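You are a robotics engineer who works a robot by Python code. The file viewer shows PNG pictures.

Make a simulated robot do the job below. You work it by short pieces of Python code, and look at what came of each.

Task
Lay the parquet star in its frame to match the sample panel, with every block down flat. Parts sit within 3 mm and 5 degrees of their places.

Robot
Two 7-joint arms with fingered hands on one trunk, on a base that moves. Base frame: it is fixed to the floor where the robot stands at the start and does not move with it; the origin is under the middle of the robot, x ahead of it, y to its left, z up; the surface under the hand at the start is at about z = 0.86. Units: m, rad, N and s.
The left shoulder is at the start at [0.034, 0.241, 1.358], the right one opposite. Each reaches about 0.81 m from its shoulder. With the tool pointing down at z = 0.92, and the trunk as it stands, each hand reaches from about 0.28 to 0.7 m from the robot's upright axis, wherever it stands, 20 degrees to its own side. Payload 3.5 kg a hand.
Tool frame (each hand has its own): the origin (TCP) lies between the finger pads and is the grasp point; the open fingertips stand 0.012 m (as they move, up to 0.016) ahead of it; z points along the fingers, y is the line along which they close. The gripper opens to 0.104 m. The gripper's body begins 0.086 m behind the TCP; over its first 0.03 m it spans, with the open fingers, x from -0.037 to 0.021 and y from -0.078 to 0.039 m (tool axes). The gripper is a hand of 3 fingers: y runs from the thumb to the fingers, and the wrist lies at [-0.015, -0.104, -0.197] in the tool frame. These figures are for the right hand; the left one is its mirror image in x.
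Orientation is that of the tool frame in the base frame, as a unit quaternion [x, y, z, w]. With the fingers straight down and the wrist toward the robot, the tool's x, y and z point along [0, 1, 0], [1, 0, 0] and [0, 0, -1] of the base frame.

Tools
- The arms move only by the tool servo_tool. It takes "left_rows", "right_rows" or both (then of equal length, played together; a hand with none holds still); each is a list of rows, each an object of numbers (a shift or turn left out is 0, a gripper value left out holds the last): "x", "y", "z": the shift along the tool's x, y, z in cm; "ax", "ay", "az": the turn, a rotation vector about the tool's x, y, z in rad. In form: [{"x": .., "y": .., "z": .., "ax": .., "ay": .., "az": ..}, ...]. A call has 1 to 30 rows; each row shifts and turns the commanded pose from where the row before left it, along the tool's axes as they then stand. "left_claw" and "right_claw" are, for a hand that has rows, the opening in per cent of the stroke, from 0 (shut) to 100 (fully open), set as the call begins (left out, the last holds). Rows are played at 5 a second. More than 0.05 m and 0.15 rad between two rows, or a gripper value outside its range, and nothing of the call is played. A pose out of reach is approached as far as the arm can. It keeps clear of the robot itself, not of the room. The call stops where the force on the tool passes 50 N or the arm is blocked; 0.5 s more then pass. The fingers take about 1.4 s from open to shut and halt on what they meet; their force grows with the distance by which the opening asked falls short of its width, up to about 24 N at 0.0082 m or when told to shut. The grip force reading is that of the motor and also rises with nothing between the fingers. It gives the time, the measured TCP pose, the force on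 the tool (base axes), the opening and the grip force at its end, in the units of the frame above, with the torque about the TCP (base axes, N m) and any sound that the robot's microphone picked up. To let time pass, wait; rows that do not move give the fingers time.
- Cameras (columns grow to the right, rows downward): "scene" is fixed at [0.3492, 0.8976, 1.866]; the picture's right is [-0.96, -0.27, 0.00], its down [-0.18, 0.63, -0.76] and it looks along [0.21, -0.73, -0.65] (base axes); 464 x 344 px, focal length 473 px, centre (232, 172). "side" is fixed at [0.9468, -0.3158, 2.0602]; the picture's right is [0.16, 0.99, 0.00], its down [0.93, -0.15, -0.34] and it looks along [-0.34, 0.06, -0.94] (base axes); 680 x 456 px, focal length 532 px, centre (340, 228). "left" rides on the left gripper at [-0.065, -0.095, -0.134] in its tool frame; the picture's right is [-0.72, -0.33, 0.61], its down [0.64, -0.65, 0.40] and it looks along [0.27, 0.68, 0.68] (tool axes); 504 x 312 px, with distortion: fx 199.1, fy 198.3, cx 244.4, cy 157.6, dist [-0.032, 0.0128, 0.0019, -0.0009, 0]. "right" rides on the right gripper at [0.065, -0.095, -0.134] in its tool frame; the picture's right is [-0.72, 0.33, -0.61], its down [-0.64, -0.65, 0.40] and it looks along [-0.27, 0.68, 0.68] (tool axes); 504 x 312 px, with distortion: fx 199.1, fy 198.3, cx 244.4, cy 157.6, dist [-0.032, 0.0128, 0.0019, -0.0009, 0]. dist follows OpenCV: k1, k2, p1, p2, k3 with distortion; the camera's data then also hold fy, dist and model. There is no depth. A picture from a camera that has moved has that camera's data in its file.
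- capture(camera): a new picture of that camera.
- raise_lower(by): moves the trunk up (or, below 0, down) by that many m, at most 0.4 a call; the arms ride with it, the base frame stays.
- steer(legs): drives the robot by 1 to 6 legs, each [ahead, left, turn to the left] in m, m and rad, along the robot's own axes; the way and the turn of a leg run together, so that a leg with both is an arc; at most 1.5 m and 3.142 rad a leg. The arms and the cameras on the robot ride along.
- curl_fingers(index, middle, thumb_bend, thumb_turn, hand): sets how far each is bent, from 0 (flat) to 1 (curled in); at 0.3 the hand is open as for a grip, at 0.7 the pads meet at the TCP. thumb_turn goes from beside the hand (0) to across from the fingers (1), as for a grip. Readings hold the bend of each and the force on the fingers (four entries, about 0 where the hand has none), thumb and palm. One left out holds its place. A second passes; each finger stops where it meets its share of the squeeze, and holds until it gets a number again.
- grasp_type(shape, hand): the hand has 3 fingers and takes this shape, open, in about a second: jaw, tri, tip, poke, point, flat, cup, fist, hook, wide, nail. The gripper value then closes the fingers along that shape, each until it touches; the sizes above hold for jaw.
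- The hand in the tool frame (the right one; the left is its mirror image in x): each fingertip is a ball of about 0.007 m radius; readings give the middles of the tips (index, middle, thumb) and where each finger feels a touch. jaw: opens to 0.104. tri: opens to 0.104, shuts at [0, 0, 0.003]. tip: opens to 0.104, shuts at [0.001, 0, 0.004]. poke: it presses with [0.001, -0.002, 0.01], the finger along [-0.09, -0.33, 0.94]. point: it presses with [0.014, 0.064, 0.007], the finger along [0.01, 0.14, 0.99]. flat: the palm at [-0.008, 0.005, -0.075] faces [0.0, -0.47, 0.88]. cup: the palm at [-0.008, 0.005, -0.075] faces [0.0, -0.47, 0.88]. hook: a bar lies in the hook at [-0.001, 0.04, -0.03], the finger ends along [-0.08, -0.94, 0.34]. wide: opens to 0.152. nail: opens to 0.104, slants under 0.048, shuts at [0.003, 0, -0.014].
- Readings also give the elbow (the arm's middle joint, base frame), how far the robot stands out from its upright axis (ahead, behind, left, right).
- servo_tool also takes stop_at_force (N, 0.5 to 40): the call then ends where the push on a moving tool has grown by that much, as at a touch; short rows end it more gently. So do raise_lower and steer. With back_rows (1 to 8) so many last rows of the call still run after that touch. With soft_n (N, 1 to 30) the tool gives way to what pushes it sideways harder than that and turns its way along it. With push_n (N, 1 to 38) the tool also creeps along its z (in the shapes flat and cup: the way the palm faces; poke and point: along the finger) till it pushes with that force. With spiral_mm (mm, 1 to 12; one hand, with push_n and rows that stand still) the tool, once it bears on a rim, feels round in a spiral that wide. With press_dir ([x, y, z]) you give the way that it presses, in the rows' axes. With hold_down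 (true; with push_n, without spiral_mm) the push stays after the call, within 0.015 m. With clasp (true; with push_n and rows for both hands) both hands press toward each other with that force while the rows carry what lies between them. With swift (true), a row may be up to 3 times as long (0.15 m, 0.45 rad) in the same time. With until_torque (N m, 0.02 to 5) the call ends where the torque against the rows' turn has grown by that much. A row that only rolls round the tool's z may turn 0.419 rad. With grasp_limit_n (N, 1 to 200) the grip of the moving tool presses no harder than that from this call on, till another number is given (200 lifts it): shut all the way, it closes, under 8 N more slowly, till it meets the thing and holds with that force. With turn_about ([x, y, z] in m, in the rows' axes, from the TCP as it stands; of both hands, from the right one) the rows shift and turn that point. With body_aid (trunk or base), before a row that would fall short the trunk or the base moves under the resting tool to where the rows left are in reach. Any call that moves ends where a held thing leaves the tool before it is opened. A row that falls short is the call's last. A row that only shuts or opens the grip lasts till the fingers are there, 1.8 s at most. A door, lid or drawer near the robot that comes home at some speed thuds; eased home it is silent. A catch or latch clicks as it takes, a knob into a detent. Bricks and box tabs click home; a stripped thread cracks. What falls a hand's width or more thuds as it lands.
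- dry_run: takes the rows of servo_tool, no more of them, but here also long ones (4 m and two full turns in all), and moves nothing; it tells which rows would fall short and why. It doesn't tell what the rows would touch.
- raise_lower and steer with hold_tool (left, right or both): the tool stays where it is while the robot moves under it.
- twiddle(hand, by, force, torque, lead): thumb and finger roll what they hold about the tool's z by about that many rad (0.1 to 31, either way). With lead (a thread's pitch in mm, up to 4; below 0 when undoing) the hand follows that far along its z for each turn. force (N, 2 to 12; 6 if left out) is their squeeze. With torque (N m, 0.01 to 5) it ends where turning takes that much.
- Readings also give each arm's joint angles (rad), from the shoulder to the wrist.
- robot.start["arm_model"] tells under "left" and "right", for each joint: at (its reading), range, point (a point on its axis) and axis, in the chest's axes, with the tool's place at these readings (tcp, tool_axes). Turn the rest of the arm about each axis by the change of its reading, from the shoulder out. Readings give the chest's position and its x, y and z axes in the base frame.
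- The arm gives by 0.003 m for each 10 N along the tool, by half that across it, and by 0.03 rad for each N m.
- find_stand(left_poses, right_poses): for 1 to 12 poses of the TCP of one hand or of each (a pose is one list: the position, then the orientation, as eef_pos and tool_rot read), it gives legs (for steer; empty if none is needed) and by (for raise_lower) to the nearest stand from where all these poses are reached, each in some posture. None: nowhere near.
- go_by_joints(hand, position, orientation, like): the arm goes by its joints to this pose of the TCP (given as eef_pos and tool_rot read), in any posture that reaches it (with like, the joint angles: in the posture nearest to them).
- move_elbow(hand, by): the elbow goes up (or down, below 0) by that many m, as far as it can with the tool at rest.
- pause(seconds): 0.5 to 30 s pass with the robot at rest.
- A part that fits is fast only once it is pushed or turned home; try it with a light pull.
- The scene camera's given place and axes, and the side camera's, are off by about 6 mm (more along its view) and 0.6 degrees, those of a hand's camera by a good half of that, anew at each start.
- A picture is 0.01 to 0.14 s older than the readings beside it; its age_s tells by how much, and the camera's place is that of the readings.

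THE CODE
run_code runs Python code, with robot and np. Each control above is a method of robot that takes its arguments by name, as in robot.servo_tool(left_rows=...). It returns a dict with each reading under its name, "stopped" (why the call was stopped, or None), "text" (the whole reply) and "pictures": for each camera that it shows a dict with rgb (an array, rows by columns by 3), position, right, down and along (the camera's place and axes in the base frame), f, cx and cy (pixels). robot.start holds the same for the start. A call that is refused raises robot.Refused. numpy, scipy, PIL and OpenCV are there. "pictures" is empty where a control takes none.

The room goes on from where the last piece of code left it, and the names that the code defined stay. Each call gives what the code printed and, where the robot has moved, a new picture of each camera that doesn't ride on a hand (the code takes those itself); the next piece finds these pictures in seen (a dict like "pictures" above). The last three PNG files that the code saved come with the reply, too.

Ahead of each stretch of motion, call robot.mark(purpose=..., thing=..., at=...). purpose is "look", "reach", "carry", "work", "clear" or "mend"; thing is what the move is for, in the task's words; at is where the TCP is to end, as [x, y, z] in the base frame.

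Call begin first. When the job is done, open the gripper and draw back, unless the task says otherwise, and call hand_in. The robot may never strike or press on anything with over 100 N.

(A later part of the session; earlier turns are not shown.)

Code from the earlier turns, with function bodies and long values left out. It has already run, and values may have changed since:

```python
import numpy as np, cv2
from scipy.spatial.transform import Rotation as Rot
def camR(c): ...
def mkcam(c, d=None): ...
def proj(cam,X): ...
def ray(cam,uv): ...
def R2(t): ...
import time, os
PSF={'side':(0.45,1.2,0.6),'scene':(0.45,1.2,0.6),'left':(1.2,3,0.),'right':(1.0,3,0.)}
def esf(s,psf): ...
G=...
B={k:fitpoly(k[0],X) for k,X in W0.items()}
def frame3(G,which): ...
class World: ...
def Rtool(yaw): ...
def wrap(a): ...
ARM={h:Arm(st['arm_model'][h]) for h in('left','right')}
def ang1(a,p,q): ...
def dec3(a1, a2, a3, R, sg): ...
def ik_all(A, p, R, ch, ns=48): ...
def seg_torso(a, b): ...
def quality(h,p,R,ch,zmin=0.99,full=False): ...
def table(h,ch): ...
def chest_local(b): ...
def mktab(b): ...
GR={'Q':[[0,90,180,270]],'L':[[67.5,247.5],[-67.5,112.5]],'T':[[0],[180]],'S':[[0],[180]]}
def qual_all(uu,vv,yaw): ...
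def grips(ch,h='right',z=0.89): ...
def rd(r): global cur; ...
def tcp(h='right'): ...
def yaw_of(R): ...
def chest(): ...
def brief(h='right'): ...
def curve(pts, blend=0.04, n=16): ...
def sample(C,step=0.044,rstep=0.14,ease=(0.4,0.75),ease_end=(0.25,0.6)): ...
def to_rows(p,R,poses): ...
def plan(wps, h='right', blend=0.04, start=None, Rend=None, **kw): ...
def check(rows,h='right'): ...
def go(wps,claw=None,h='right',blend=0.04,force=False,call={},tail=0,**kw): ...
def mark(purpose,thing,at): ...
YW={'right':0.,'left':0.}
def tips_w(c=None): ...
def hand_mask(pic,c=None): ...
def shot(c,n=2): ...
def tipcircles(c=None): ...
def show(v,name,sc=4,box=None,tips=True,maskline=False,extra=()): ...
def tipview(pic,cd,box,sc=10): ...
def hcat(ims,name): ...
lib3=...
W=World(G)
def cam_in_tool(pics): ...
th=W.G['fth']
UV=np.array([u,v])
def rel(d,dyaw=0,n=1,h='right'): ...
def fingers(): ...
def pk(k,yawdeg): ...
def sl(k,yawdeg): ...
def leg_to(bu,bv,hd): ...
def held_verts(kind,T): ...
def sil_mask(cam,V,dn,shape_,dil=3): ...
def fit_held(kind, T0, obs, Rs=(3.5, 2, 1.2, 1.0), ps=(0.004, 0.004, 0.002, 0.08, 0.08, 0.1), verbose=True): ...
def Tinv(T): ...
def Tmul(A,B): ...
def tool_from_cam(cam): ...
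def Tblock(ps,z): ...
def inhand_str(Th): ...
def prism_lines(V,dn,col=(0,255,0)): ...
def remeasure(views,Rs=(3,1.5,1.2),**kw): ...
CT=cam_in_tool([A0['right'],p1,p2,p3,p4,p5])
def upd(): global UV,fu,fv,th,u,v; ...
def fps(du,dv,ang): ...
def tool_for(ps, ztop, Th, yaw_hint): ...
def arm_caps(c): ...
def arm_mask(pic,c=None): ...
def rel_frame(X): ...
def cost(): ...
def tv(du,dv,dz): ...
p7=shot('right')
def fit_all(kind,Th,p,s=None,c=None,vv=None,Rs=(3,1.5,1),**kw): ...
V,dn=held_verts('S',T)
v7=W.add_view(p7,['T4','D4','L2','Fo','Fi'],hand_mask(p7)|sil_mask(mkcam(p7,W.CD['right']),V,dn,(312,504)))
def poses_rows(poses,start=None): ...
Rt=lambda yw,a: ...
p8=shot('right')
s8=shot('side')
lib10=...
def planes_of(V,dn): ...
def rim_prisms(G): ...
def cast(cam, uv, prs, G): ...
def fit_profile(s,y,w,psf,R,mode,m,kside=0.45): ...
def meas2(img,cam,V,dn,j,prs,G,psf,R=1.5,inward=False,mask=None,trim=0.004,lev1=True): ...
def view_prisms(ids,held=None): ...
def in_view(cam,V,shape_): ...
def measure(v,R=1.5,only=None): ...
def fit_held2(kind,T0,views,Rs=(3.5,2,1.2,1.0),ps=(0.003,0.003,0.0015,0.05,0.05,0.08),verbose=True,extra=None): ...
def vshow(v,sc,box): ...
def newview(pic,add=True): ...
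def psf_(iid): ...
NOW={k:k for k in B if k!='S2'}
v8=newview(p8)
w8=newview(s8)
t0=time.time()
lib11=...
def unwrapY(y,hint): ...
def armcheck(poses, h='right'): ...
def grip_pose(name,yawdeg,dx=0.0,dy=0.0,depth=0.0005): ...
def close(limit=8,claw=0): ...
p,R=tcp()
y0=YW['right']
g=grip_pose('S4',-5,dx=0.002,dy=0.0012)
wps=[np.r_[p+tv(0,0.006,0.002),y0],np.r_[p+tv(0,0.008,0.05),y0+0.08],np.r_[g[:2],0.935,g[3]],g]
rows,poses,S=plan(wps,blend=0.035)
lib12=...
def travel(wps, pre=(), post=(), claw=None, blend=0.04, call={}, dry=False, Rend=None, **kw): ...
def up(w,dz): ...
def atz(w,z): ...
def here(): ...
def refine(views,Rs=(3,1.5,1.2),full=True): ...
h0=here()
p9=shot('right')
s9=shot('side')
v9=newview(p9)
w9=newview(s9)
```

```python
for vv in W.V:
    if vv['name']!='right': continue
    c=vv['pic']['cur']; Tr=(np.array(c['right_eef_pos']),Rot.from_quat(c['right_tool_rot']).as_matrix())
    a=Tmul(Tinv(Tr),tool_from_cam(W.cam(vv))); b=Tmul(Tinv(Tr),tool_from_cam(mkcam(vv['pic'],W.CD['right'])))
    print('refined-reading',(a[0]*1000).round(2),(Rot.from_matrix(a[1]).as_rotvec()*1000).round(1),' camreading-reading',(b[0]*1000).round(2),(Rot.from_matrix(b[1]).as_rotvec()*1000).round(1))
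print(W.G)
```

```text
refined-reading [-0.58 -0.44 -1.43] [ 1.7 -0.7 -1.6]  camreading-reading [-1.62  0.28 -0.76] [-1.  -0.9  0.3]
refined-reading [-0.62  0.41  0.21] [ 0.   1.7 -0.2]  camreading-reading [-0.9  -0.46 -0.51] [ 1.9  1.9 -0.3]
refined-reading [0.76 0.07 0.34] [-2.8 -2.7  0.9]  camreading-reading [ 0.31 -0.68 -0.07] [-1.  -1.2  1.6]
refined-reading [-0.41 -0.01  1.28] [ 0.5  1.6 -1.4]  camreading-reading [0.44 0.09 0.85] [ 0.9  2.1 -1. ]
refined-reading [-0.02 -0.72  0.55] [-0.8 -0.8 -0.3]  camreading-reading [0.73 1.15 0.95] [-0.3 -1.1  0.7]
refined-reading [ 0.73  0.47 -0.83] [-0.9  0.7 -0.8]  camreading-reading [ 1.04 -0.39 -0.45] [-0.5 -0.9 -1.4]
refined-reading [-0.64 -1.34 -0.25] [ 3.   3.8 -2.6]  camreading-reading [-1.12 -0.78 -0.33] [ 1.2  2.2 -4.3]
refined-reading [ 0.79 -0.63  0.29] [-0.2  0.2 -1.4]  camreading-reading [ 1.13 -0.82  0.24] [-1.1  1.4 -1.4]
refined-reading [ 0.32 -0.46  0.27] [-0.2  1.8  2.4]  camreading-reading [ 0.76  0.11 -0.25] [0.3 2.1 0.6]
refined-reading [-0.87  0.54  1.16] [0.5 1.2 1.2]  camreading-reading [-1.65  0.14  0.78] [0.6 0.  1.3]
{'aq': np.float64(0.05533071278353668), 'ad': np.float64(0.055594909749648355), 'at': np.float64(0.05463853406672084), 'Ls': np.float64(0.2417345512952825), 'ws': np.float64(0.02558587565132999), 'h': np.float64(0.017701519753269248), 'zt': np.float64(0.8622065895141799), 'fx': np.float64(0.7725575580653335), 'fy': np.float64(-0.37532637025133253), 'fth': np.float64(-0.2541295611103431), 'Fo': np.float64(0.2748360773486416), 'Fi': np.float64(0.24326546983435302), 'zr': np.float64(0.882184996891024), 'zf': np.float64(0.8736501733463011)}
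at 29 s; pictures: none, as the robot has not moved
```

```python
lib13 = r'''
EST={}
def tcp(h='right'):
    if h=='right' and EST.get('t')==cur['time']: return EST['p'].copy(),EST['R'].copy()
    return np.array(cur[h+'_eef_pos']),Rot.from_quat(cur[h+'_tool_rot']).as_matrix()
def set_est(vv):
    if vv['pic']['cur']['time']!=cur['time']: return
    T=tool_from_cam(W.cam(vv)); EST.update(t=cur['time'],p=T[0],R=T[1])
def newview(pic,add=True):
    if pic['name']=='right' and 'raw' not in pic:
        c=pic['cur']; Tr=(np.array(c['right_eef_pos']),Rot.from_quat(c['right_tool_rot']).as_matrix()); n=mkcam(CT); A=Tmul(Tr,(n['p'],n['R'].T))
        pic['raw']={k:pic[k] for k in('position','right','down','along')}
        Rm=Rot.from_matrix([A[1],camR(pic).T]).mean().as_matrix(); pic.update(position=(A[0]+pic['position'])/2,right=Rm[:,0],down=Rm[:,1],along=Rm[:,2])
    vv=W.add_view(pic,list(NOW.values())+['Fo','Fi'],hand_mask(pic) if pic['name']=='right' else arm_mask(pic),vs=[4.2e-4]*3+[1.3e-3]*3 if pic['name']=='right' else None)
    if not add: W.V.pop()
    return vv
def block_in_hand(name):
    o=W.I[NOW[name]]; return Tmul(Tinv(tcp()),Tblock(o['ps'],W.G[o['base']]+W.G['h']))
def grip(name,want=(None,-0.0015,-0.0007),limit=8,claw=0):
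    Th=block_in_hand(name); d=np.array([0 if w is None else a-w for a,w in zip(Th[0],want)]); d[np.abs(d)<0.0004]=0
    print('   before',inhand_str(Th),'fix',(d*1000).round(1))
    p,R=tcp(); rows=[dict(x=float(d[0]*100),y=float(d[1]*100),z=float(d[2]*100))]+([dict(x=0.)] if d.any() else [])
    rd(robot.servo_tool(right_rows=rows,right_claw=claw,grasp_limit_n=limit)); brief(); fingers()
    EST.update(t=cur['time'],p=p+R@d,R=R); Th=(Th[0]-d,Th[1]); HELD.update(name=name,kind=name[0],Th=Th,z0=Th[0][2]); del NOW[name]
    return Th
HELD={}
def look_held(cams=('side',),Rs=(3.5,2,1.2,1.0),keep=True,**kw):
    vv=newview(shot('right')); oth=[newview(shot(c),False) for c in cams]; kind=HELD['kind']
    T0=Tmul(tool_from_cam(W.cam(vv)),HELD['Th']); T=fit_held2(kind,T0,[vv],Rs=Rs[:2],verbose=False,**kw); Th=Tmul(Tinv(tool_from_cam(W.cam(vv))),T)
    refine([vv],full=False); set_est(vv)
    T=Tmul(tcp(),Th); T1=fit_held2(kind,T,[vv],Rs=Rs[1:],**kw); print('   hand only ',inhand_str(Tmul(Tinv(tcp()),T1)))
    T=fit_held2(kind,T1,[vv]+oth,Rs=Rs[1:],**kw) if oth else T1
    HELD['Th']=Tmul(Tinv(tcp()),T); HELD['T']=T; HELD['views']=[vv]+oth; print('   all       ',inhand_str(HELD['Th']))
    V,dn=held_verts(kind,T); print('   bottom corners (frame mm)',rel_frame(V+dn).round(1).tolist(),'over floor',((V[:,2]+dn[2]-W.G['zf'])*1000).round(1))
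    return T
def pics_held(box=(90,70,370,300),sc=5):
    vs_=HELD['views']; vshow(vs_[0],sc,box).save('a.png')
    if len(vs_)>1:
        ims=[]
        for x in vs_[1:]:
            ims.append(vshow(x,7,(225,268,380,425)) if x['name']=='side' else vshow(x,6,(150,95,275,180)))
        hcat(ims,'b.png')
'''
open('lib13.py','w').write(lib13); exec(lib13)
CT=cam_in_tool([x['pic'] for x in W.V if x['name']=='right']); W.tipobs=[(CT,)+t[1:] for t in W.tipobs]; W.solve(iters=2); upd()
set_est(v9)
Th=grip('S4',want=(None,-0.002,-0.0007))
G_=W.G; psS=fps(-G_['Fi']/2+G_['ws']/2+0.001,0,0.0)
hov=tool_for(psS,G_['zf']+2*G_['h']+0.005,Th,th)
mark('carry','border strip',atz(hov,0.893)); h0=here()
r=travel([atz(h0,0.94),atz(hov,0.94),hov],pre=[(0,0,0.004)],blend=0.03,ease_end=(0.15,0.35,0.7)); fingers()
T=look_held(); pics_held()
print('Sr',rel_frame(W.verts('S2@1')[0]).round(1).tolist(),W.G['Fi']*500)
```

```text
before in hand mm [-2.43 -2.58 -1.89] tilt(x,y) [ 0.11 -0.12] ang -0.02 fix [ 0.  -0.6 -1.2]
t=29.8 stop=None uv=[0.9359 0.2069] z=0.8799 yaw=-5.80 tilt=[0.12 0.22] F=[0.1, 0.9, 0.6] gap=0.0257 gf=0.0 elbow=[0.603 0.044 1.059] q=[ 0.91  0.29 -0.02  0.91 -0.22 -1.25  0.76]
   > right_touch: [[0.0066, 0.0118, 0.004], -, -]
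    ['right_bend: [0.62, 0.61, 0.58, 1.0]', 'right_finger forces: [0.6, 0.0, 0.0, 0.1, 0.3, 0.1]', 'right_fingertips: [[0.0057, 0.017, 0.0043], [-0.0108, 0.0191, 0.0043], [-0.0005, -0.0221, 0.0038]]', 'right_touch: [[0.0066, 0.0118, 0.004], -, -]']
t=33.2 stop=None uv=[ 0.735  -0.1671] z=0.9156 yaw=-0.23 tilt=[-0.18 -0.14] F=[-0.3, -0.3, -0.3] gap=0.0001 gf=7.7 elbow=[ 0.389 -0.208  0.975] q=[-0.31  0.3   1.04  2.23  0.51 -1.53  0.15]
   rows 15 miss mm [-1.36 -0.14  2.16] yaw deg -0.26
    ['right_bend: [0.7, 0.72, 0.7, 1.0]', 'right_finger forces: [0.0, 0.0, 0.1, 0.0, 0.1, 0.0]', 'right_fingertips: [[0.0061, 0.0029, 0.004], [-0.0109, 0.0023, 0.0036], [-0.0006, -0.0049, 0.002]]']
   views [('right', 88, 0.13, [-0.2, -1.0, 0.7, 0.3, -0.9, 0.3])]
   held n [8] mad 0.22 sd [1.75 2.96 1.36] [2.43 2.82 1.41]
   hand only  in hand mm [ 1.76 -2.52 -0.59] tilt(x,y) [-1.42 -0.93] ang 3.34
   held n [11, 5] mad 0.29 sd [0.64 2.94 0.89] [0.87 1.99 0.33]
   all        in hand mm [ 1.46 -3.63 -1.78] tilt(x,y) [-2.29 -3.08] ang 4.50
   bottom corners (frame mm) [[-88.6, -88.5], [-103.2, 101.4], [-130.6, 125.0], [-112.1, -115.9]] over floor [22.1 28.7 28.1 19.7]
Sr [[94.9, -96.7], [-95.7, -96.5], [-121.3, -122.1], [120.5, -122.3]] 121.64236248415398
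at 33 s; pictures: scene, side, a.png, b.png
```

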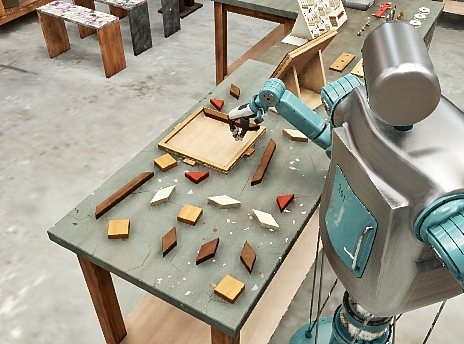

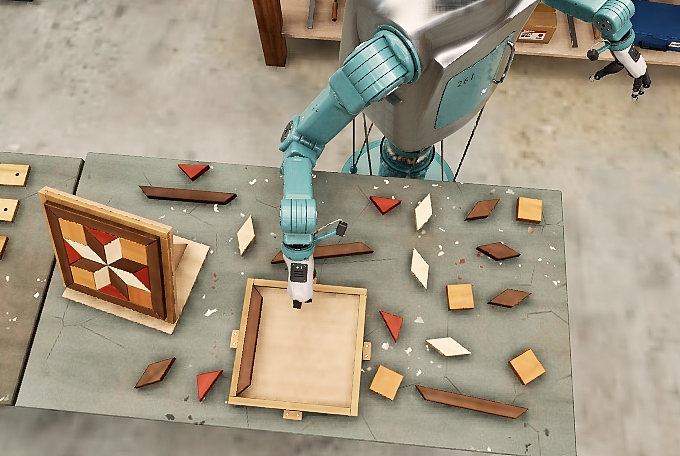

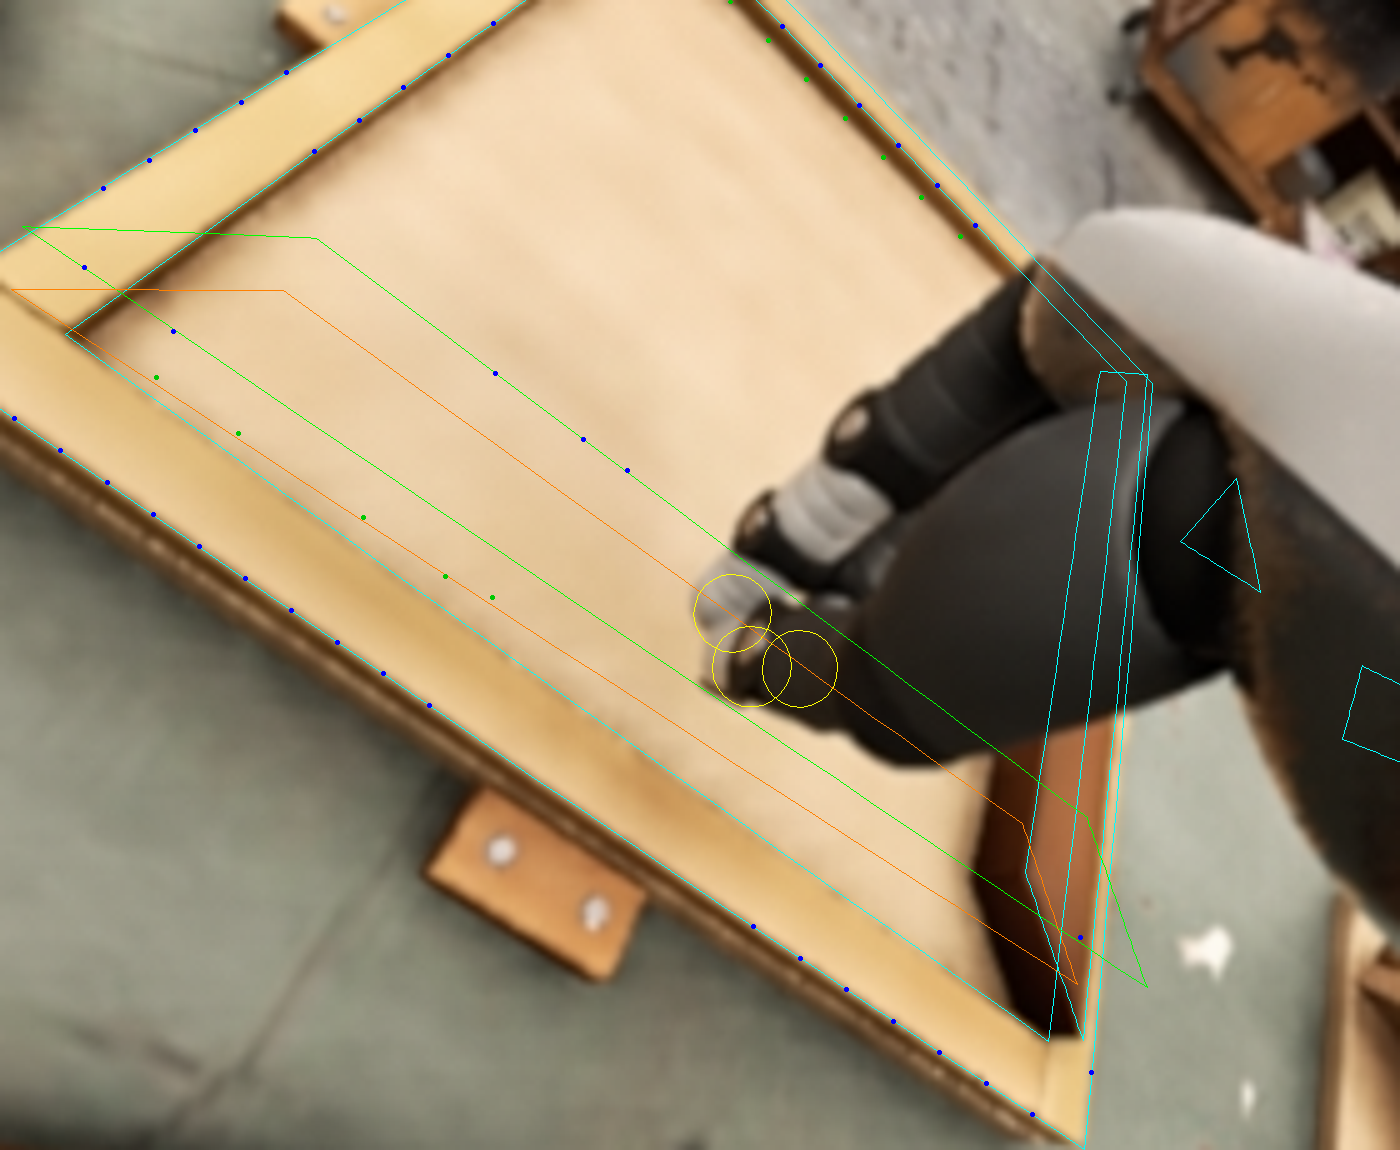

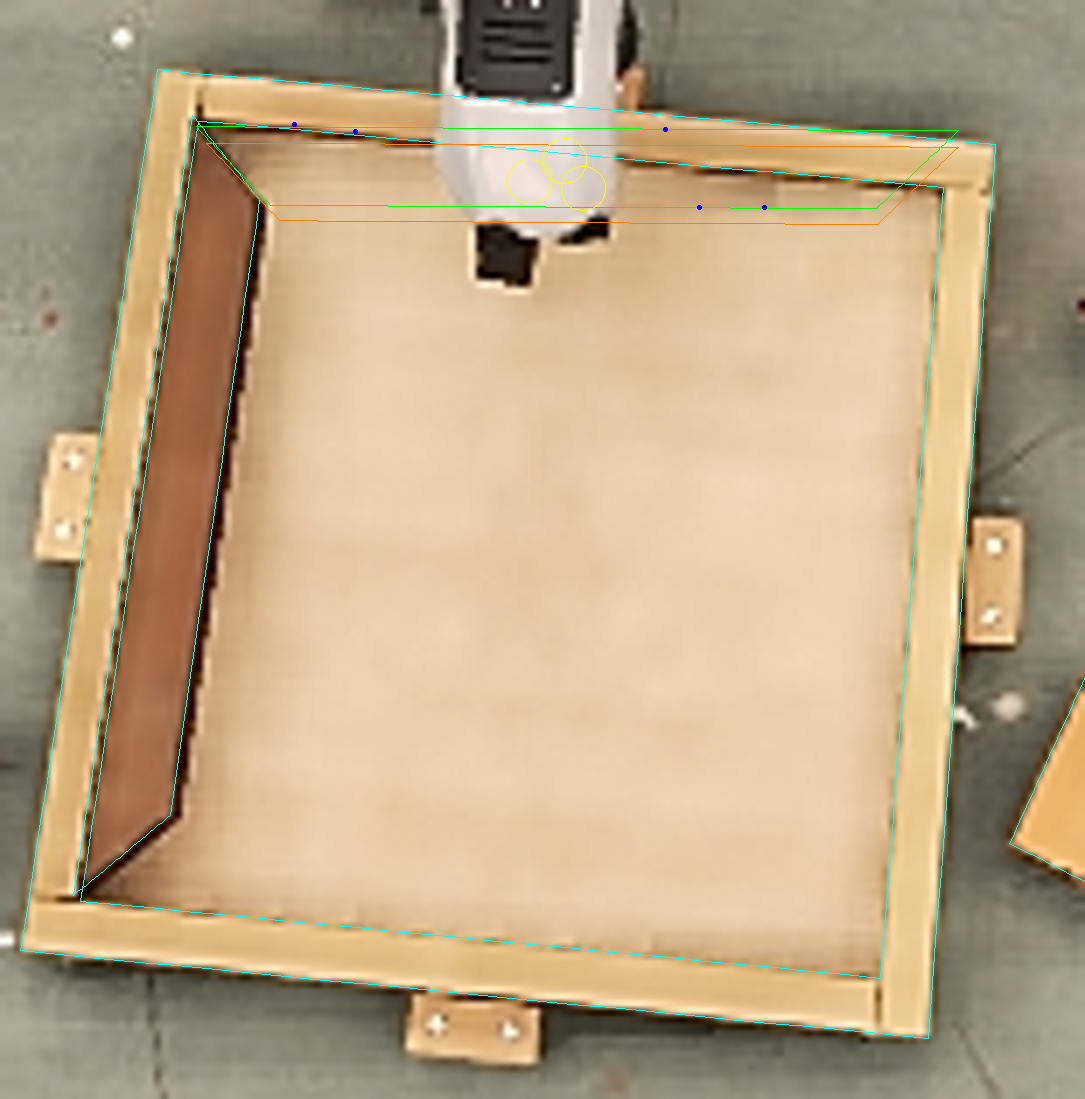

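```python
vv=HELD['views'][0]; vv['held']=None; vv.pop('HM',None)
W.I['S4@1']=dict(W.I['S4'],ps=W.I['S4']['ps'].copy()); NOW['S4']='S4@1'
ws_=newview(shot('side')); wc_=newview(shot('scene')); refine([vv,ws_,wc_]); set_est(vv)
print(psf_('S4'),psf_('S4@1'))
lib13=lib13.replace("""    p,R=tcp(); rows=[dict(x=float(d[0]*100),y=float(d[1]*100),z=float(d[2]*100))]+([dict(x=0.)] if d.any() else [])
    rd(robot.servo_tool(right_rows=rows,right_claw=claw,grasp_limit_n=limit)); brief(); fingers()
""","""    p,R=tcp()
    if np.abs(d).max()<0.0007: d*=0
    if d.any(): rd(robot.servo_tool(right_rows=[dict(x=float(d[0]*100),y=float(d[1]*100),z=float(d[2]*100))]))
    rd(robot.servo_tool(right_rows=[dict(x=0.)],right_claw=claw,grasp_limit_n=limit))
    for k in range(2):
        if cur['right_grasp_force']<0.7*limit and cur['right_finger_gap']>0.012: rd(robot.servo_tool(right_rows=[dict(x=0.)]*2))
    brief(); fingers()
    assert cur['right_grasp_force']>0.6*limit and cur['right_finger_gap']>0.015, 'no grip'
""")
open('lib13.py','w').write(lib13); _e=dict(EST); exec(lib13); EST.update(_e)
g=grip_pose('S4',-5,dx=0.002,dy=0.0015,depth=0.0004); mark('mend','border strip',g); h0=here()
r=travel([atz(h0+np.r_[tv(0.02,0.04,0),0],0.935),atz(g,0.94),up(g,0.016)],post=[up(g,0.005),g],claw=42)
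vv=newview(shot('right')); refine([vv]); set_est(vv)
Th=grip('S4',want=(None,-0.002,-0.0008))
```

```text
views [('right', 101, 0.14, [-0.5, -0.9, 0.7, 0.4, -0.1, 0.1]), ('side', 213, 0.08, ''), ('scene', 111, 0.11, '')]
[ 90.575  374.5531  -5.8873] [ 91.7477 398.2746  -5.9803]
t=36.5 stop=None uv=[0.9352 0.2316] z=0.8788 yaw=-5.60 tilt=[0. 0.] F=[-1.2, -0.2, -0.2] gap=0.0398 gf=0.0 elbow=[0.6   0.061 1.073] q=[ 0.98  0.25 -0.06  0.8  -0.25 -1.22  0.81]
   rows 15 miss mm [-0.46  0.3  -0.71] yaw deg 0.38
   views [('right', 63, 0.13, [-0.0, 0.5, -0.5, -0.4, 0.7, -1.2])]
   before in hand mm [-0.78  0.5  -0.75] tilt(x,y) [-0.12  0.02] ang -0.66 fix [0.  2.5 0. ]
t=38.3 stop=None uv=[0.9355 0.2322] z=0.8779 yaw=-5.63 tilt=[0. 0.] F=[-0.5, -0.1, -0.3] gap=0.0226 gf=7.9 elbow=[0.606 0.062 1.073] q=[ 0.99  0.26 -0.06  0.78 -0.24 -1.21  0.81]
   > right_touch: [[0.0059, 0.0128, 0.0037], [-0.0097, 0.0131, 0.004], [-0.0007, -0.0135, 0.0036]]
    ['right_bend: [0.62, 0.62, 0.61, 1.0]', 'right_finger forces: [4.4, 2.0, 0.0, 0.1, 6.6, 0.0]', 'right_fingertips: [[0.0058, 0.0182, 0.0046], [-0.0108, 0.0182, 0.004], [-0.0005, -0.0181, 0.0032]]', 'right_touch: [[0.0059, 0.0128, 0.0037], [-0.0097, 0.0131, 0.004], [-0.0007, -0.0135, 0.0036]]']
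at 38 s; pictures: scene, side
```

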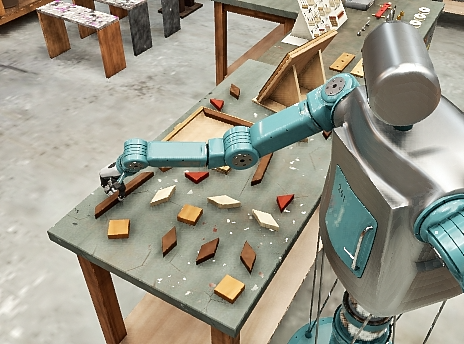

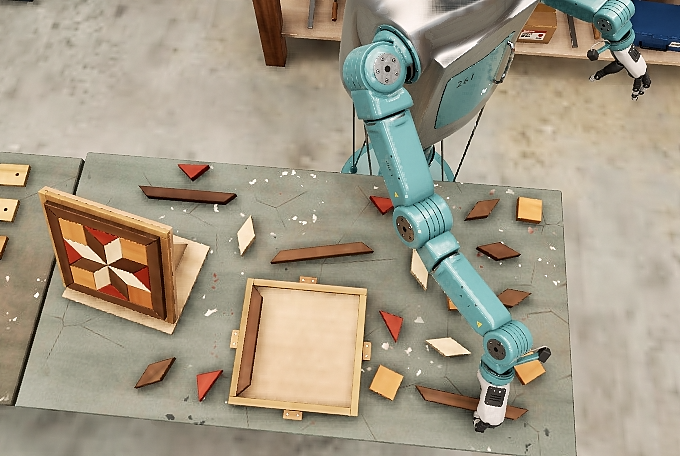

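```python
print([(x['name'],[(q['i'],round(q['r'],1)) for q in x['M'].get('S4@1',[]) if q['i'] in(1,3)]) for x in W.V[-4:]])
W.I['S4@1']['ps']=W.I['S4']['ps'].copy()+np.r_[tv(0.001,0,0)[:2],0]
vb=W.V[-1]
for R in (3,1.5,1.2):
    for x in W.V[-3:]: measure(x,R)
    W.solve(views=W.V[-3:],iters=3,freecam=False,freeG=[],insts=['S4@1'])
print(psf_('S4@1')); vshow(vb,4,(0,40,400,312)).save('a.png'); vshow(W.V[-3],6,(400,370,540,430)).save('b.png')
```

```text
[('right', []), ('side', []), ('scene', []), ('right', [(1, np.float64(0.1)), (1, np.float64(0.2)), (3, np.float64(0.8)), (3, np.float64(0.6))])]
[ 88.5426 374.6368  -6.3389]
at 38 s; pictures: a.png, b.png
```

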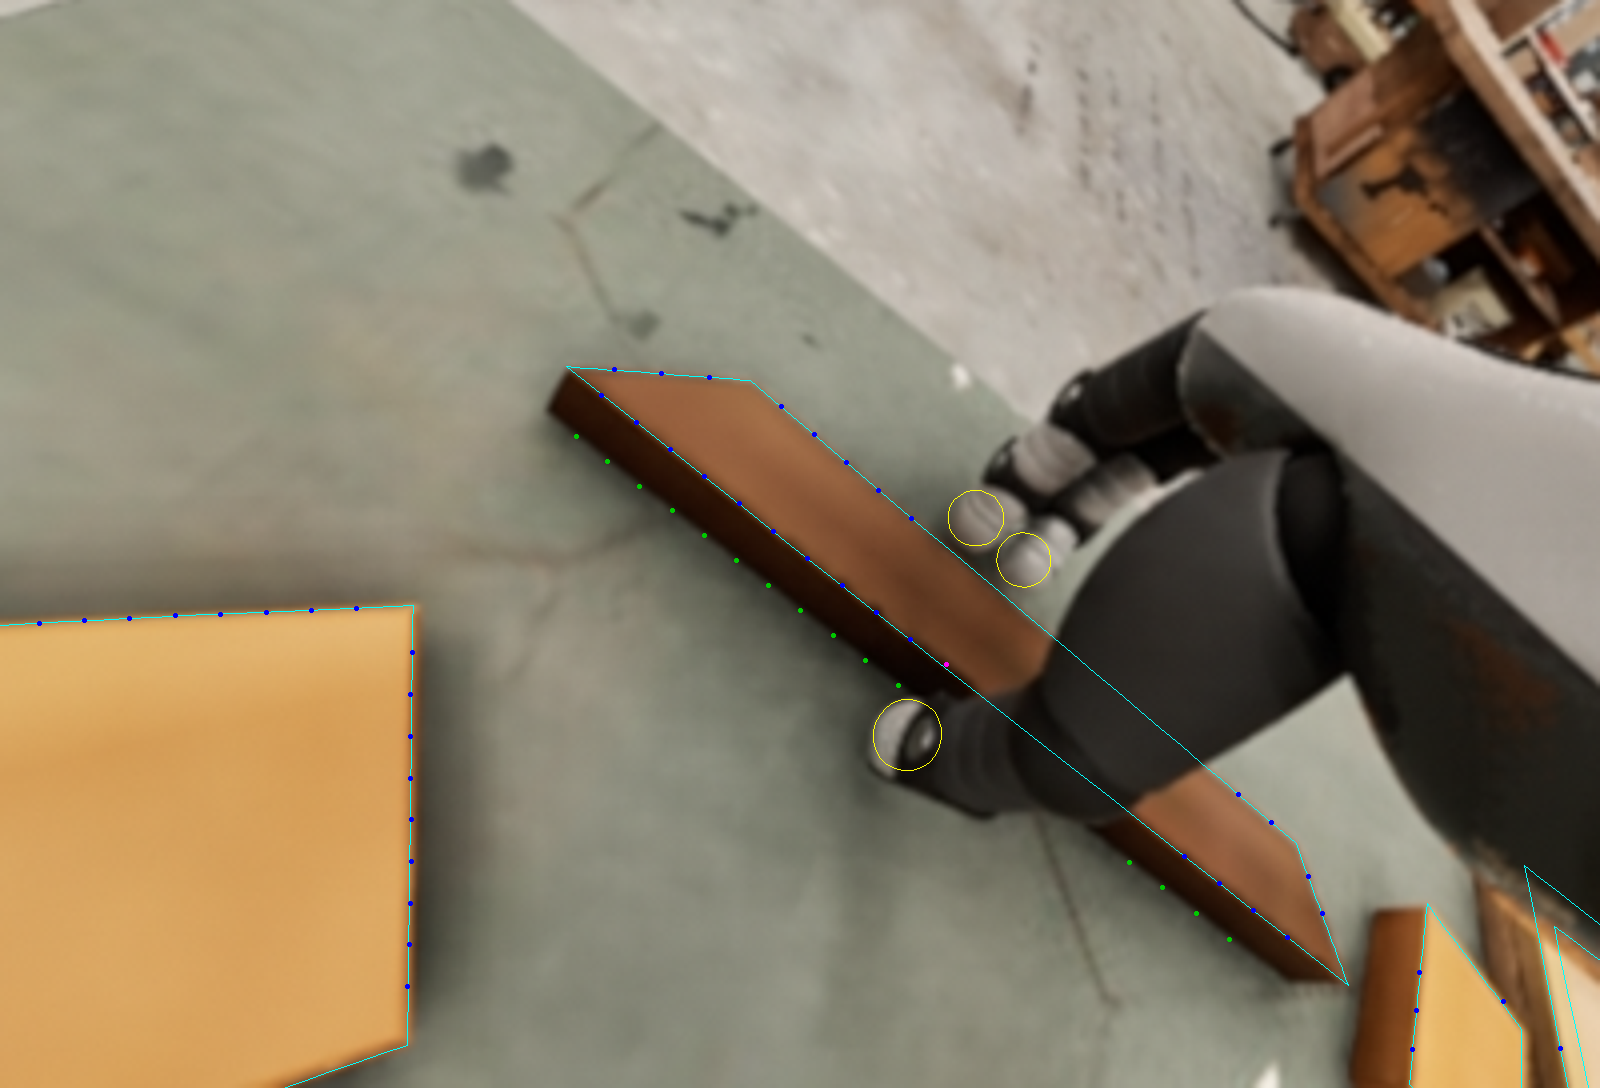

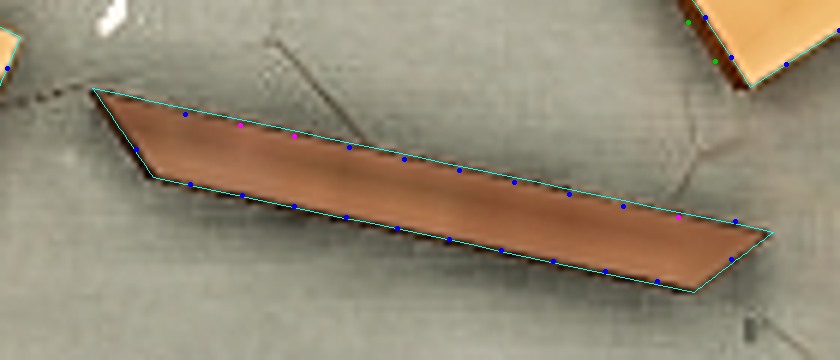

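```python
lib3=lib3.replace("if t=='I': H[i:i+3,i:i+3]+=np.diag([1/0.02**2,1/0.02**2,1/0.3**2])","""if t=='I':
                    o=s.I[k]; sg=np.array(o.get('sg',[0.01,0.01,0.2])); o.setdefault('ps0',o['ps'].copy())
                    H[i:i+3,i:i+3]+=np.diag(1/sg**2); g[i:i+3]+=(o['ps']-o['ps0'])/sg**2""")
open('lib3.py','w').write(lib3); Wold=W; exec(lib3); W=World(G); W.__dict__.update(Wold.__dict__)
lib10=lib10.replace("        base=dict(i=i,f=f,n=nn,","        if 'd1' in o and mode=='step' and w==0 and j!=99 and o['col'][0][1]<135: o['sd1']=np.hypot(o['sd1'],0.12 if hand else 0.45)\n        base=dict(i=i,f=f,n=nn,")
lib10=lib10[:lib10.index('def newview')]+lib10[lib10.index('def psf_'):]
open('lib10.py','w').write(lib10); exec(lib10)
def refine(views,Rs=(3,1.5,1.2),full=True,free=()):
    for R in Rs:
        for vv in views: measure(vv,R)
        if full and R==Rs[-1]: W.solve(iters=2)
        else: W.solve(views=views,iters=3,freecam=False,freeG=[],insts=list(free))
    upd(); print('   views',[(vv['name'],vv['n'],round(vv['mad'] or 0,2),(vv['d']*1000).round(1).tolist() if vv['name']=='right' else '') for vv in views])
    for k in free: print('   ',k,psf_(k).round(2),'sd',(W.sd[k]*[1000,1000,57.3]).round(2) if k in W.sd else None)
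def newinst(name,ps,base,sg=(0.002,0.002,0.04)):
    n=1
    while '%s@%d'%(name,n) in W.I: n+=1
    k='%s@%d'%(name,n); W.I[k]=dict(kind=name[0],ps=np.array(ps,float),ps0=np.array(ps,float),sg=list(sg),base=base); NOW[name]=k; return k
W.I['S4@1']['ps0']=W.I['S4@1']['ps'].copy()
k=newinst('S4',W.I['S4@1']['ps'],'zt'); vv=newview(shot('right')); refine([vv],free=[k]); set_est(vv)
Th=block_in_hand('S4'); print(inhand_str(Th))
dx=(Th[0][0]+0.0015)*100; dz=(Th[0][2]+0.0008)*100
mark('mend','border strip',tcp()[0]+tcp()[1][:,0]*dx/100)
rd(robot.servo_tool(right_rows=[dict(x=0.),dict(x=0.),dict(x=dx*0.3),dict(x=dx*0.45,z=dz),dict(x=dx*0.25)],right_claw=34)); brief()
k=newinst('S4',W.I[k]['ps'],'zt'); vv=newview(shot('right')); refine([vv],free=[k]); set_est(vv)
Th=grip('S4',want=(None,None,-0.0008))
```

```text
views [('right', 62, 0.12, [0.2, 0.3, -0.1, -1.1, 1.4, 0.8])]
    S4@2 [ 89.79 374.73  -6.8 ] sd [0.37 0.38 0.07]
in hand mm [-24.74  -0.42  -1.74] tilt(x,y) [-0.08  0.09] ang -1.08
t=40.6 stop=None uv=[0.9338 0.2085] z=0.8800 yaw=-5.48 tilt=[0. 0.] F=[0.1, -0.3, 0.3] gap=0.0342 gf=0.1 elbow=[0.6   0.041 1.057] q=[ 0.91  0.29 -0.03  0.93 -0.21 -1.26  0.77]
   views [('right', 70, 0.11, [0.1, 0.1, -0.4, -0.5, -0.6, 0.8])]
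    S4@3 [ 89.83 374.86  -6.73] sd [0.34 0.35 0.08]
   before in hand mm [-1.97 -0.52 -0.32] tilt(x,y) [0.08 0.01] ang -1.12 fix [0.  0.  0.5]
t=41.8 stop=None uv=[0.9338 0.2086] z=0.8799 yaw=-5.63 tilt=[-0.07  0.09] F=[-0.3, -0.2, -0.5] gap=0.0216 gf=8.0 elbow=[0.6   0.041 1.057] q=[ 0.91  0.29 -0.03  0.93 -0.21 -1.26  0.77]
   > right_touch: [[0.0058, 0.0131, 0.0036], [-0.0117, 0.0132, 0.0046], [-0.0004, -0.0127, 0.0031]]
    ['right_bend: [0.62, 0.62, 0.61, 1.0]', 'right_finger forces: [5.0, 2.3, 0.0, 0.0, 6.9, 0.0]', 'right_fingertips: [[0.0059, 0.0184, 0.0043], [-0.0101, 0.0186, 0.0044], [-0.0001, -0.018, 0.0034]]', 'right_touch: [[0.0058, 0.0131, 0.0036], [-0.0117, 0.0132, 0.0046], [-0.0004, -0.0127, 0.0031]]']
at 42 s; pictures: scene, side
```

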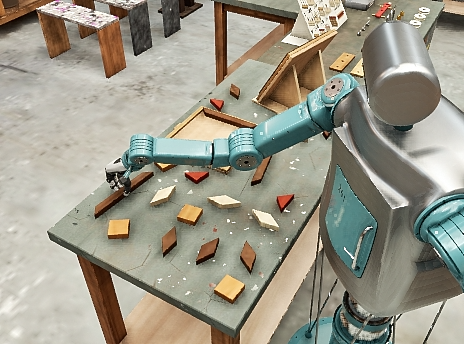

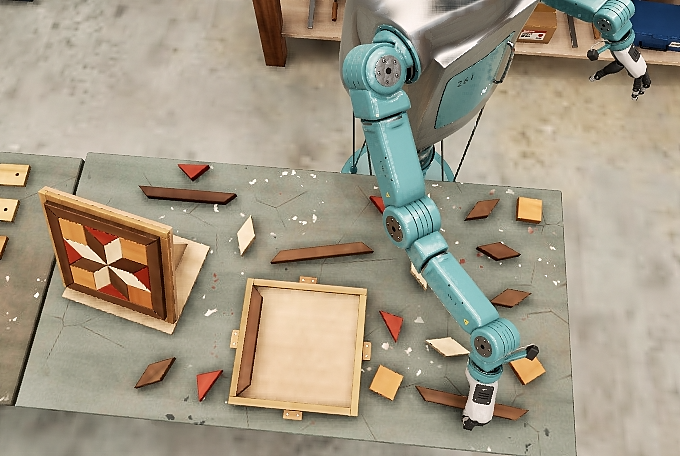

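```python
G_=W.G; psS=fps(-G_['Fi']/2+G_['ws']/2+0.001,0,0.0)
hov=tool_for(psS,G_['zf']+2*G_['h']+0.004,Th,th)
mark('carry','border strip',atz(hov,0.893)); h0=here()
r=travel([atz(h0,0.94),atz(hov,0.94),hov],pre=[(0,0,0.004)],blend=0.03,ease_end=(0.15,0.35,0.7)); fingers()
T=look_held(); pics_held()
print('Sr',rel_frame(W.verts('S2@1')[0]).round(1).tolist(),W.G['Fi']*500)
```

```text
t=45.2 stop=None uv=[ 0.7353 -0.1637] z=0.9136 yaw=0.83 tilt=[-0.14  0.18] F=[1.2, -0.9, -0.1] gap=0.0200 gf=8.1 elbow=[ 0.391 -0.208  0.975] q=[-0.3   0.3   1.05  2.23  0.52 -1.54  0.14]
   > right_touch: [[0.0061, 0.0121, 0.0039], [-0.0106, 0.0122, 0.0043], [-0.0007, -0.0132, 0.0032]]
   rows 15 miss mm [0.71 2.2  0.57] yaw deg -0.29
    ['right_bend: [0.62, 0.62, 0.63, 1.0]', 'right_finger forces: [4.6, 2.4, 0.0, 0.1, 7.0, 0.0]', 'right_fingertips: [[0.0059, 0.0164, 0.0041], [-0.0101, 0.0186, 0.0044], [-0.0003, -0.0183, 0.0036]]', 'right_touch: [[0.0061, 0.0121, 0.0039], [-0.0106, 0.0122, 0.0043], [-0.0007, -0.0132, 0.0032]]']
   views [('right', 95, 0.12, [0.3, -0.2, 0.6, 0.1, 2.0, 0.1])]
   held n [39] mad 0.48 sd [0.22 0.31 0.28] [0.25 0.2  0.16]
   hand only  in hand mm [-2.22  0.28  0.7 ] tilt(x,y) [-0.69  1.03] ang 0.12
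   held n [39, 12] mad 0.56 sd [0.15 0.23 0.21] [0.18 0.2  0.11]
   all        in hand mm [-2.66 -0.54 -0.52] tilt(x,y) [-0.67  0.92] ang 0.07
   bottom corners (frame mm) [[-92.9, -94.9], [-95.6, 96.1], [-121.5, 121.3], [-118.1, -120.8]] over floor [21.6 23.1 23.8 21.8]
Sr [[94.9, -96.7], [-96.2, -96.6], [-121.7, -122.1], [120.4, -122.2]] 121.75387070336392
at 45 s; pictures: scene, side, a.png, b.png
```

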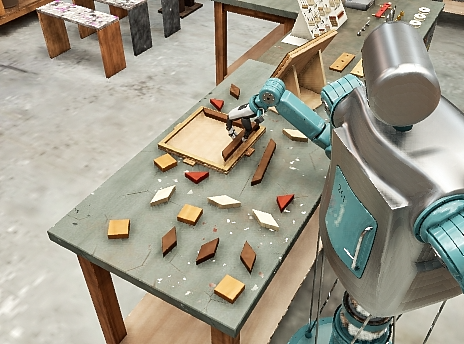

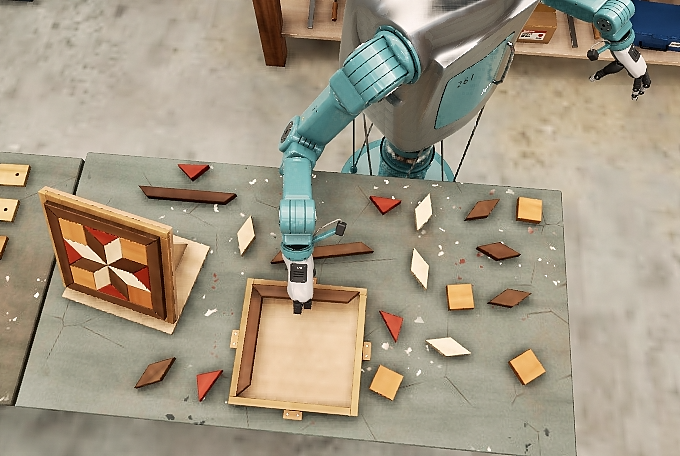

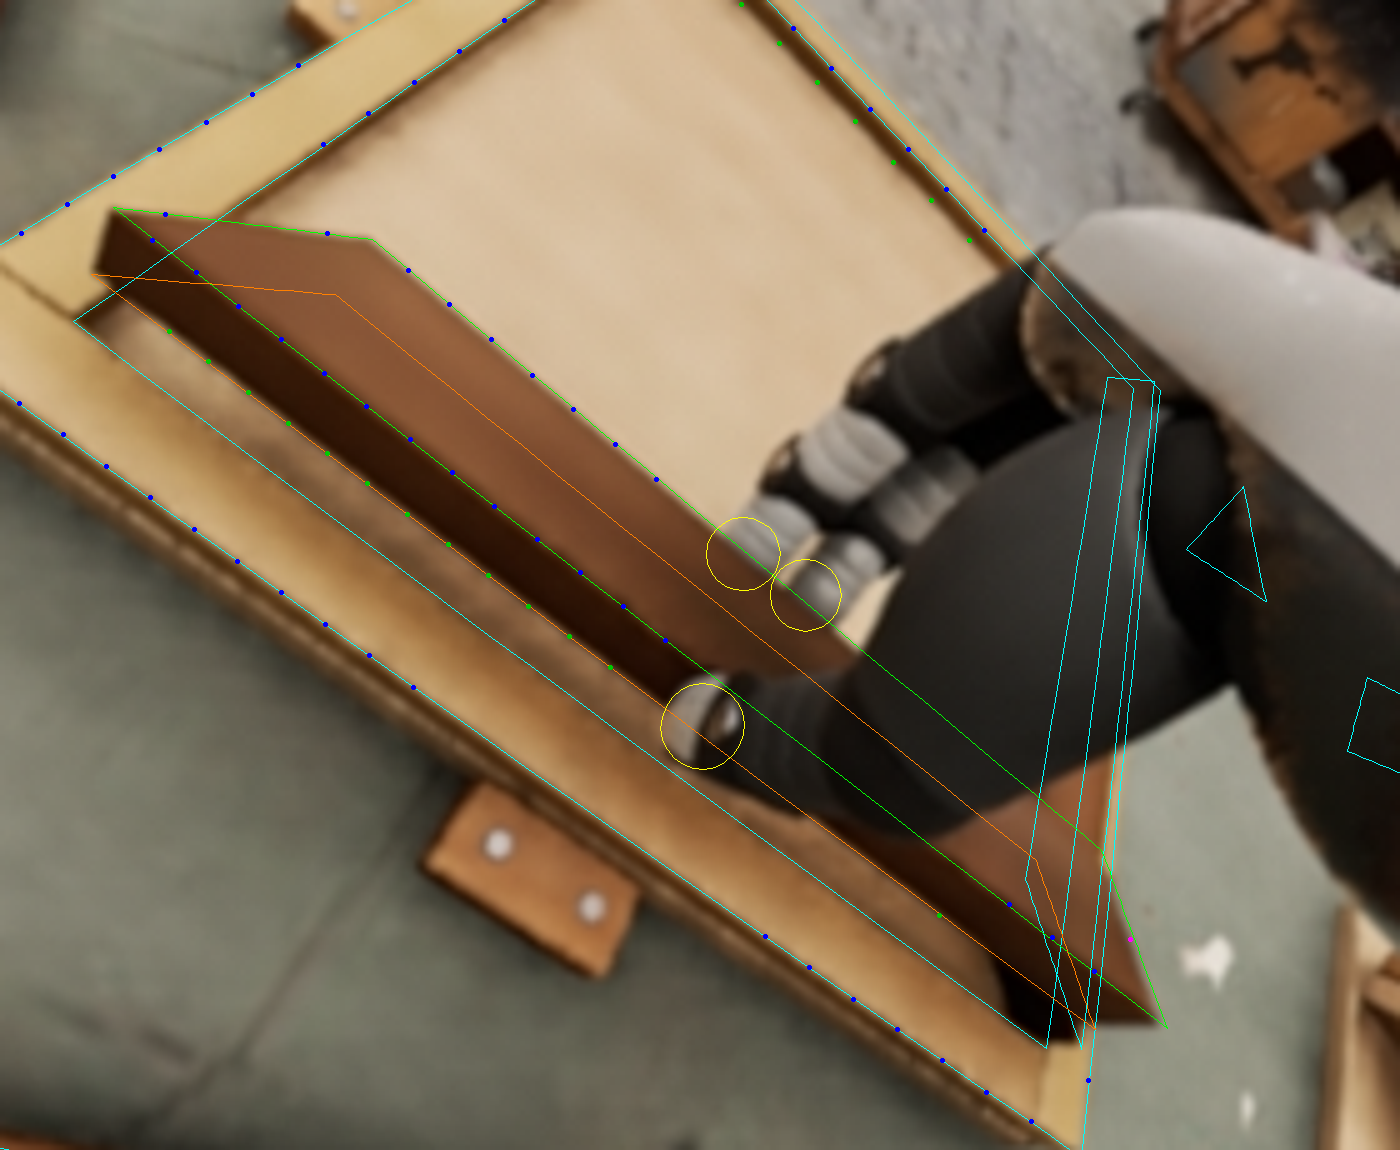

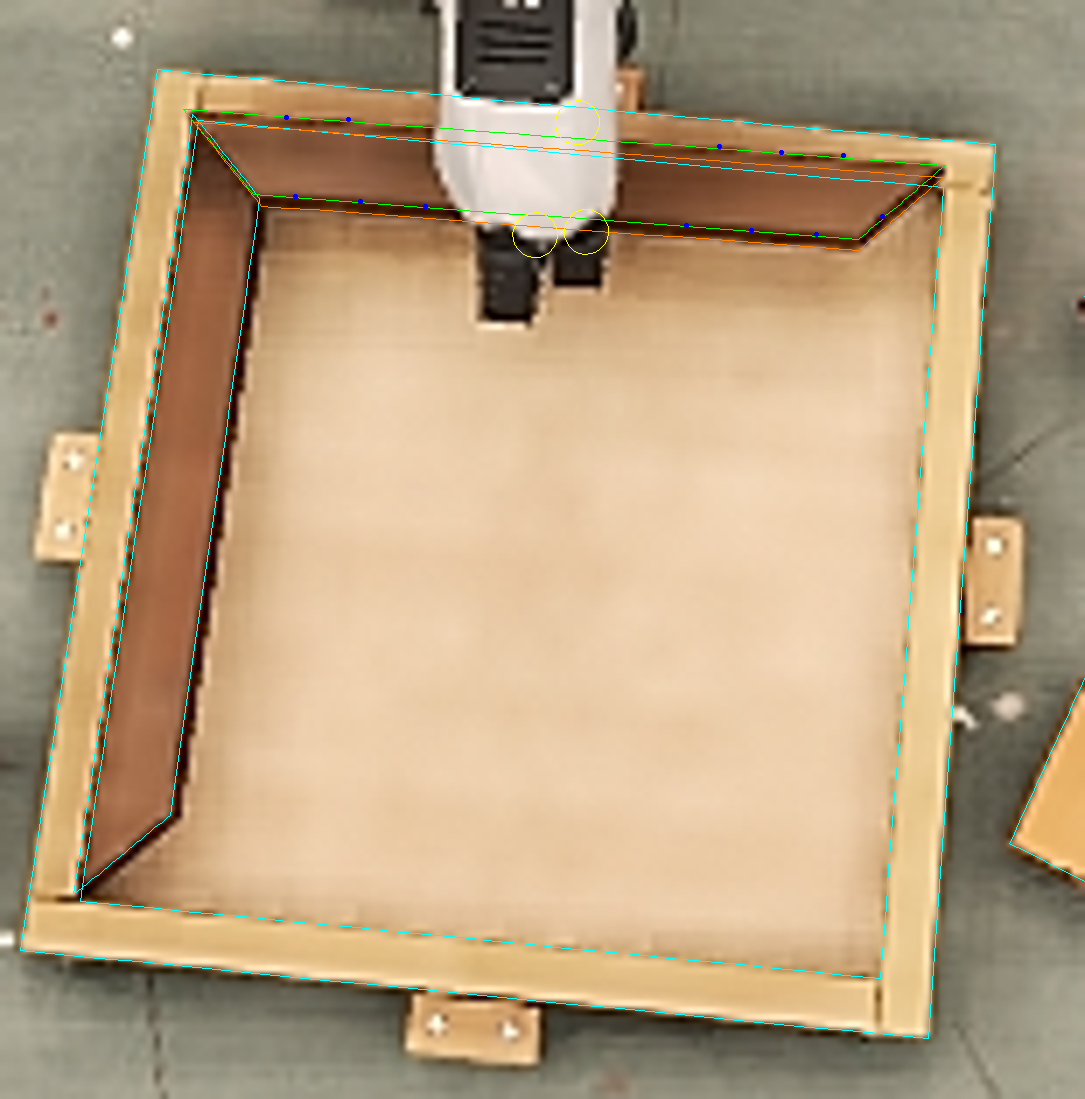

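```python
def seq(steps,**call):
    # steps: (du,dv,dz in mm, dyaw in deg) each one row, base/table axes
    p,R=tcp(); p0,R0=p.copy(),R.copy(); poses=[]
    for s in steps:
        s=list(s)+[0]*(4-len(s)); p=p+tv(*np.array(s[:3])/1000); R=Rot.from_euler('z',np.radians(s[3])).as_matrix()@R; poses.append((p,R))
    rows=to_rows(p0,R0,poses); t=check(rows); assert 'every row' in t,t
    r=rd(robot.servo_tool(right_rows=rows,**call)); YW['right']=unwrapY(yaw_of(tcp()[1]),YW['right']); brief()
    if cur['stopped'] is None: EST.update(t=cur['time'],p=p,R=R)
    return r
seq([(-2.6,-0.3,-2,-1.0),(0,0,-4.9),(0,0,-4.9),(1.3,0,0),(1.2,0,0),(0,0,-2),(0,0,-2.5),(0,0,-2.5)],stop_at_force=2.5); fingers()
T=look_held(); pics_held()
```

```text
t=47.2 stop=None uv=[ 0.7357 -0.1655] z=0.8950 yaw=0.25 tilt=[-0.05  0.25] F=[0.5, 0.3, -0.1] gap=0.0198 gf=8.4 elbow=[ 0.38  -0.2    0.973] q=[-0.31  0.27  1.02  2.2   0.49 -1.48  0.12]
   > right_touch: [[0.0066, 0.0119, 0.0044], [-0.0115, 0.0117, 0.0033], [-0.0004, -0.0133, 0.0034]]
    ['right_bend: [0.62, 0.62, 0.63, 1.0]', 'right_finger forces: [4.7, 2.3, 0.0, 0.0, 7.1, 0.0]', 'right_fingertips: [[0.0059, 0.0164, 0.0041], [-0.0101, 0.0186, 0.0044], [-0.0003, -0.0183, 0.0036]]', 'right_touch: [[0.0066, 0.0119, 0.0044], [-0.0115, 0.0117, 0.0033], [-0.0004, -0.0133, 0.0034]]']
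   views [('right', 100, 0.13, [-0.6, -0.6, 0.5, 0.2, 1.8, -0.6])]
   held n [27] mad 0.28 sd [0.95 0.52 1.15] [1.09 0.86 0.59]
   hand only  in hand mm [-2.82 -1.06 -0.87] tilt(x,y) [-1.28  1.55] ang 0.52
   held n [25, 10] mad 0.33 sd [0.19 0.27 0.26] [0.26 0.33 0.14]
   all        in hand mm [-2.07 -1.04 -0.99] tilt(x,y) [0.11 0.82] ang -0.43
   bottom corners (frame mm) [[-95.6, -95.0], [-94.9, 96.1], [-120.3, 121.7], [-121.2, -120.4]] over floor [4.5 3.5 3.8 5.1]
at 47 s; pictures: scene, side, a.png, b.png
```

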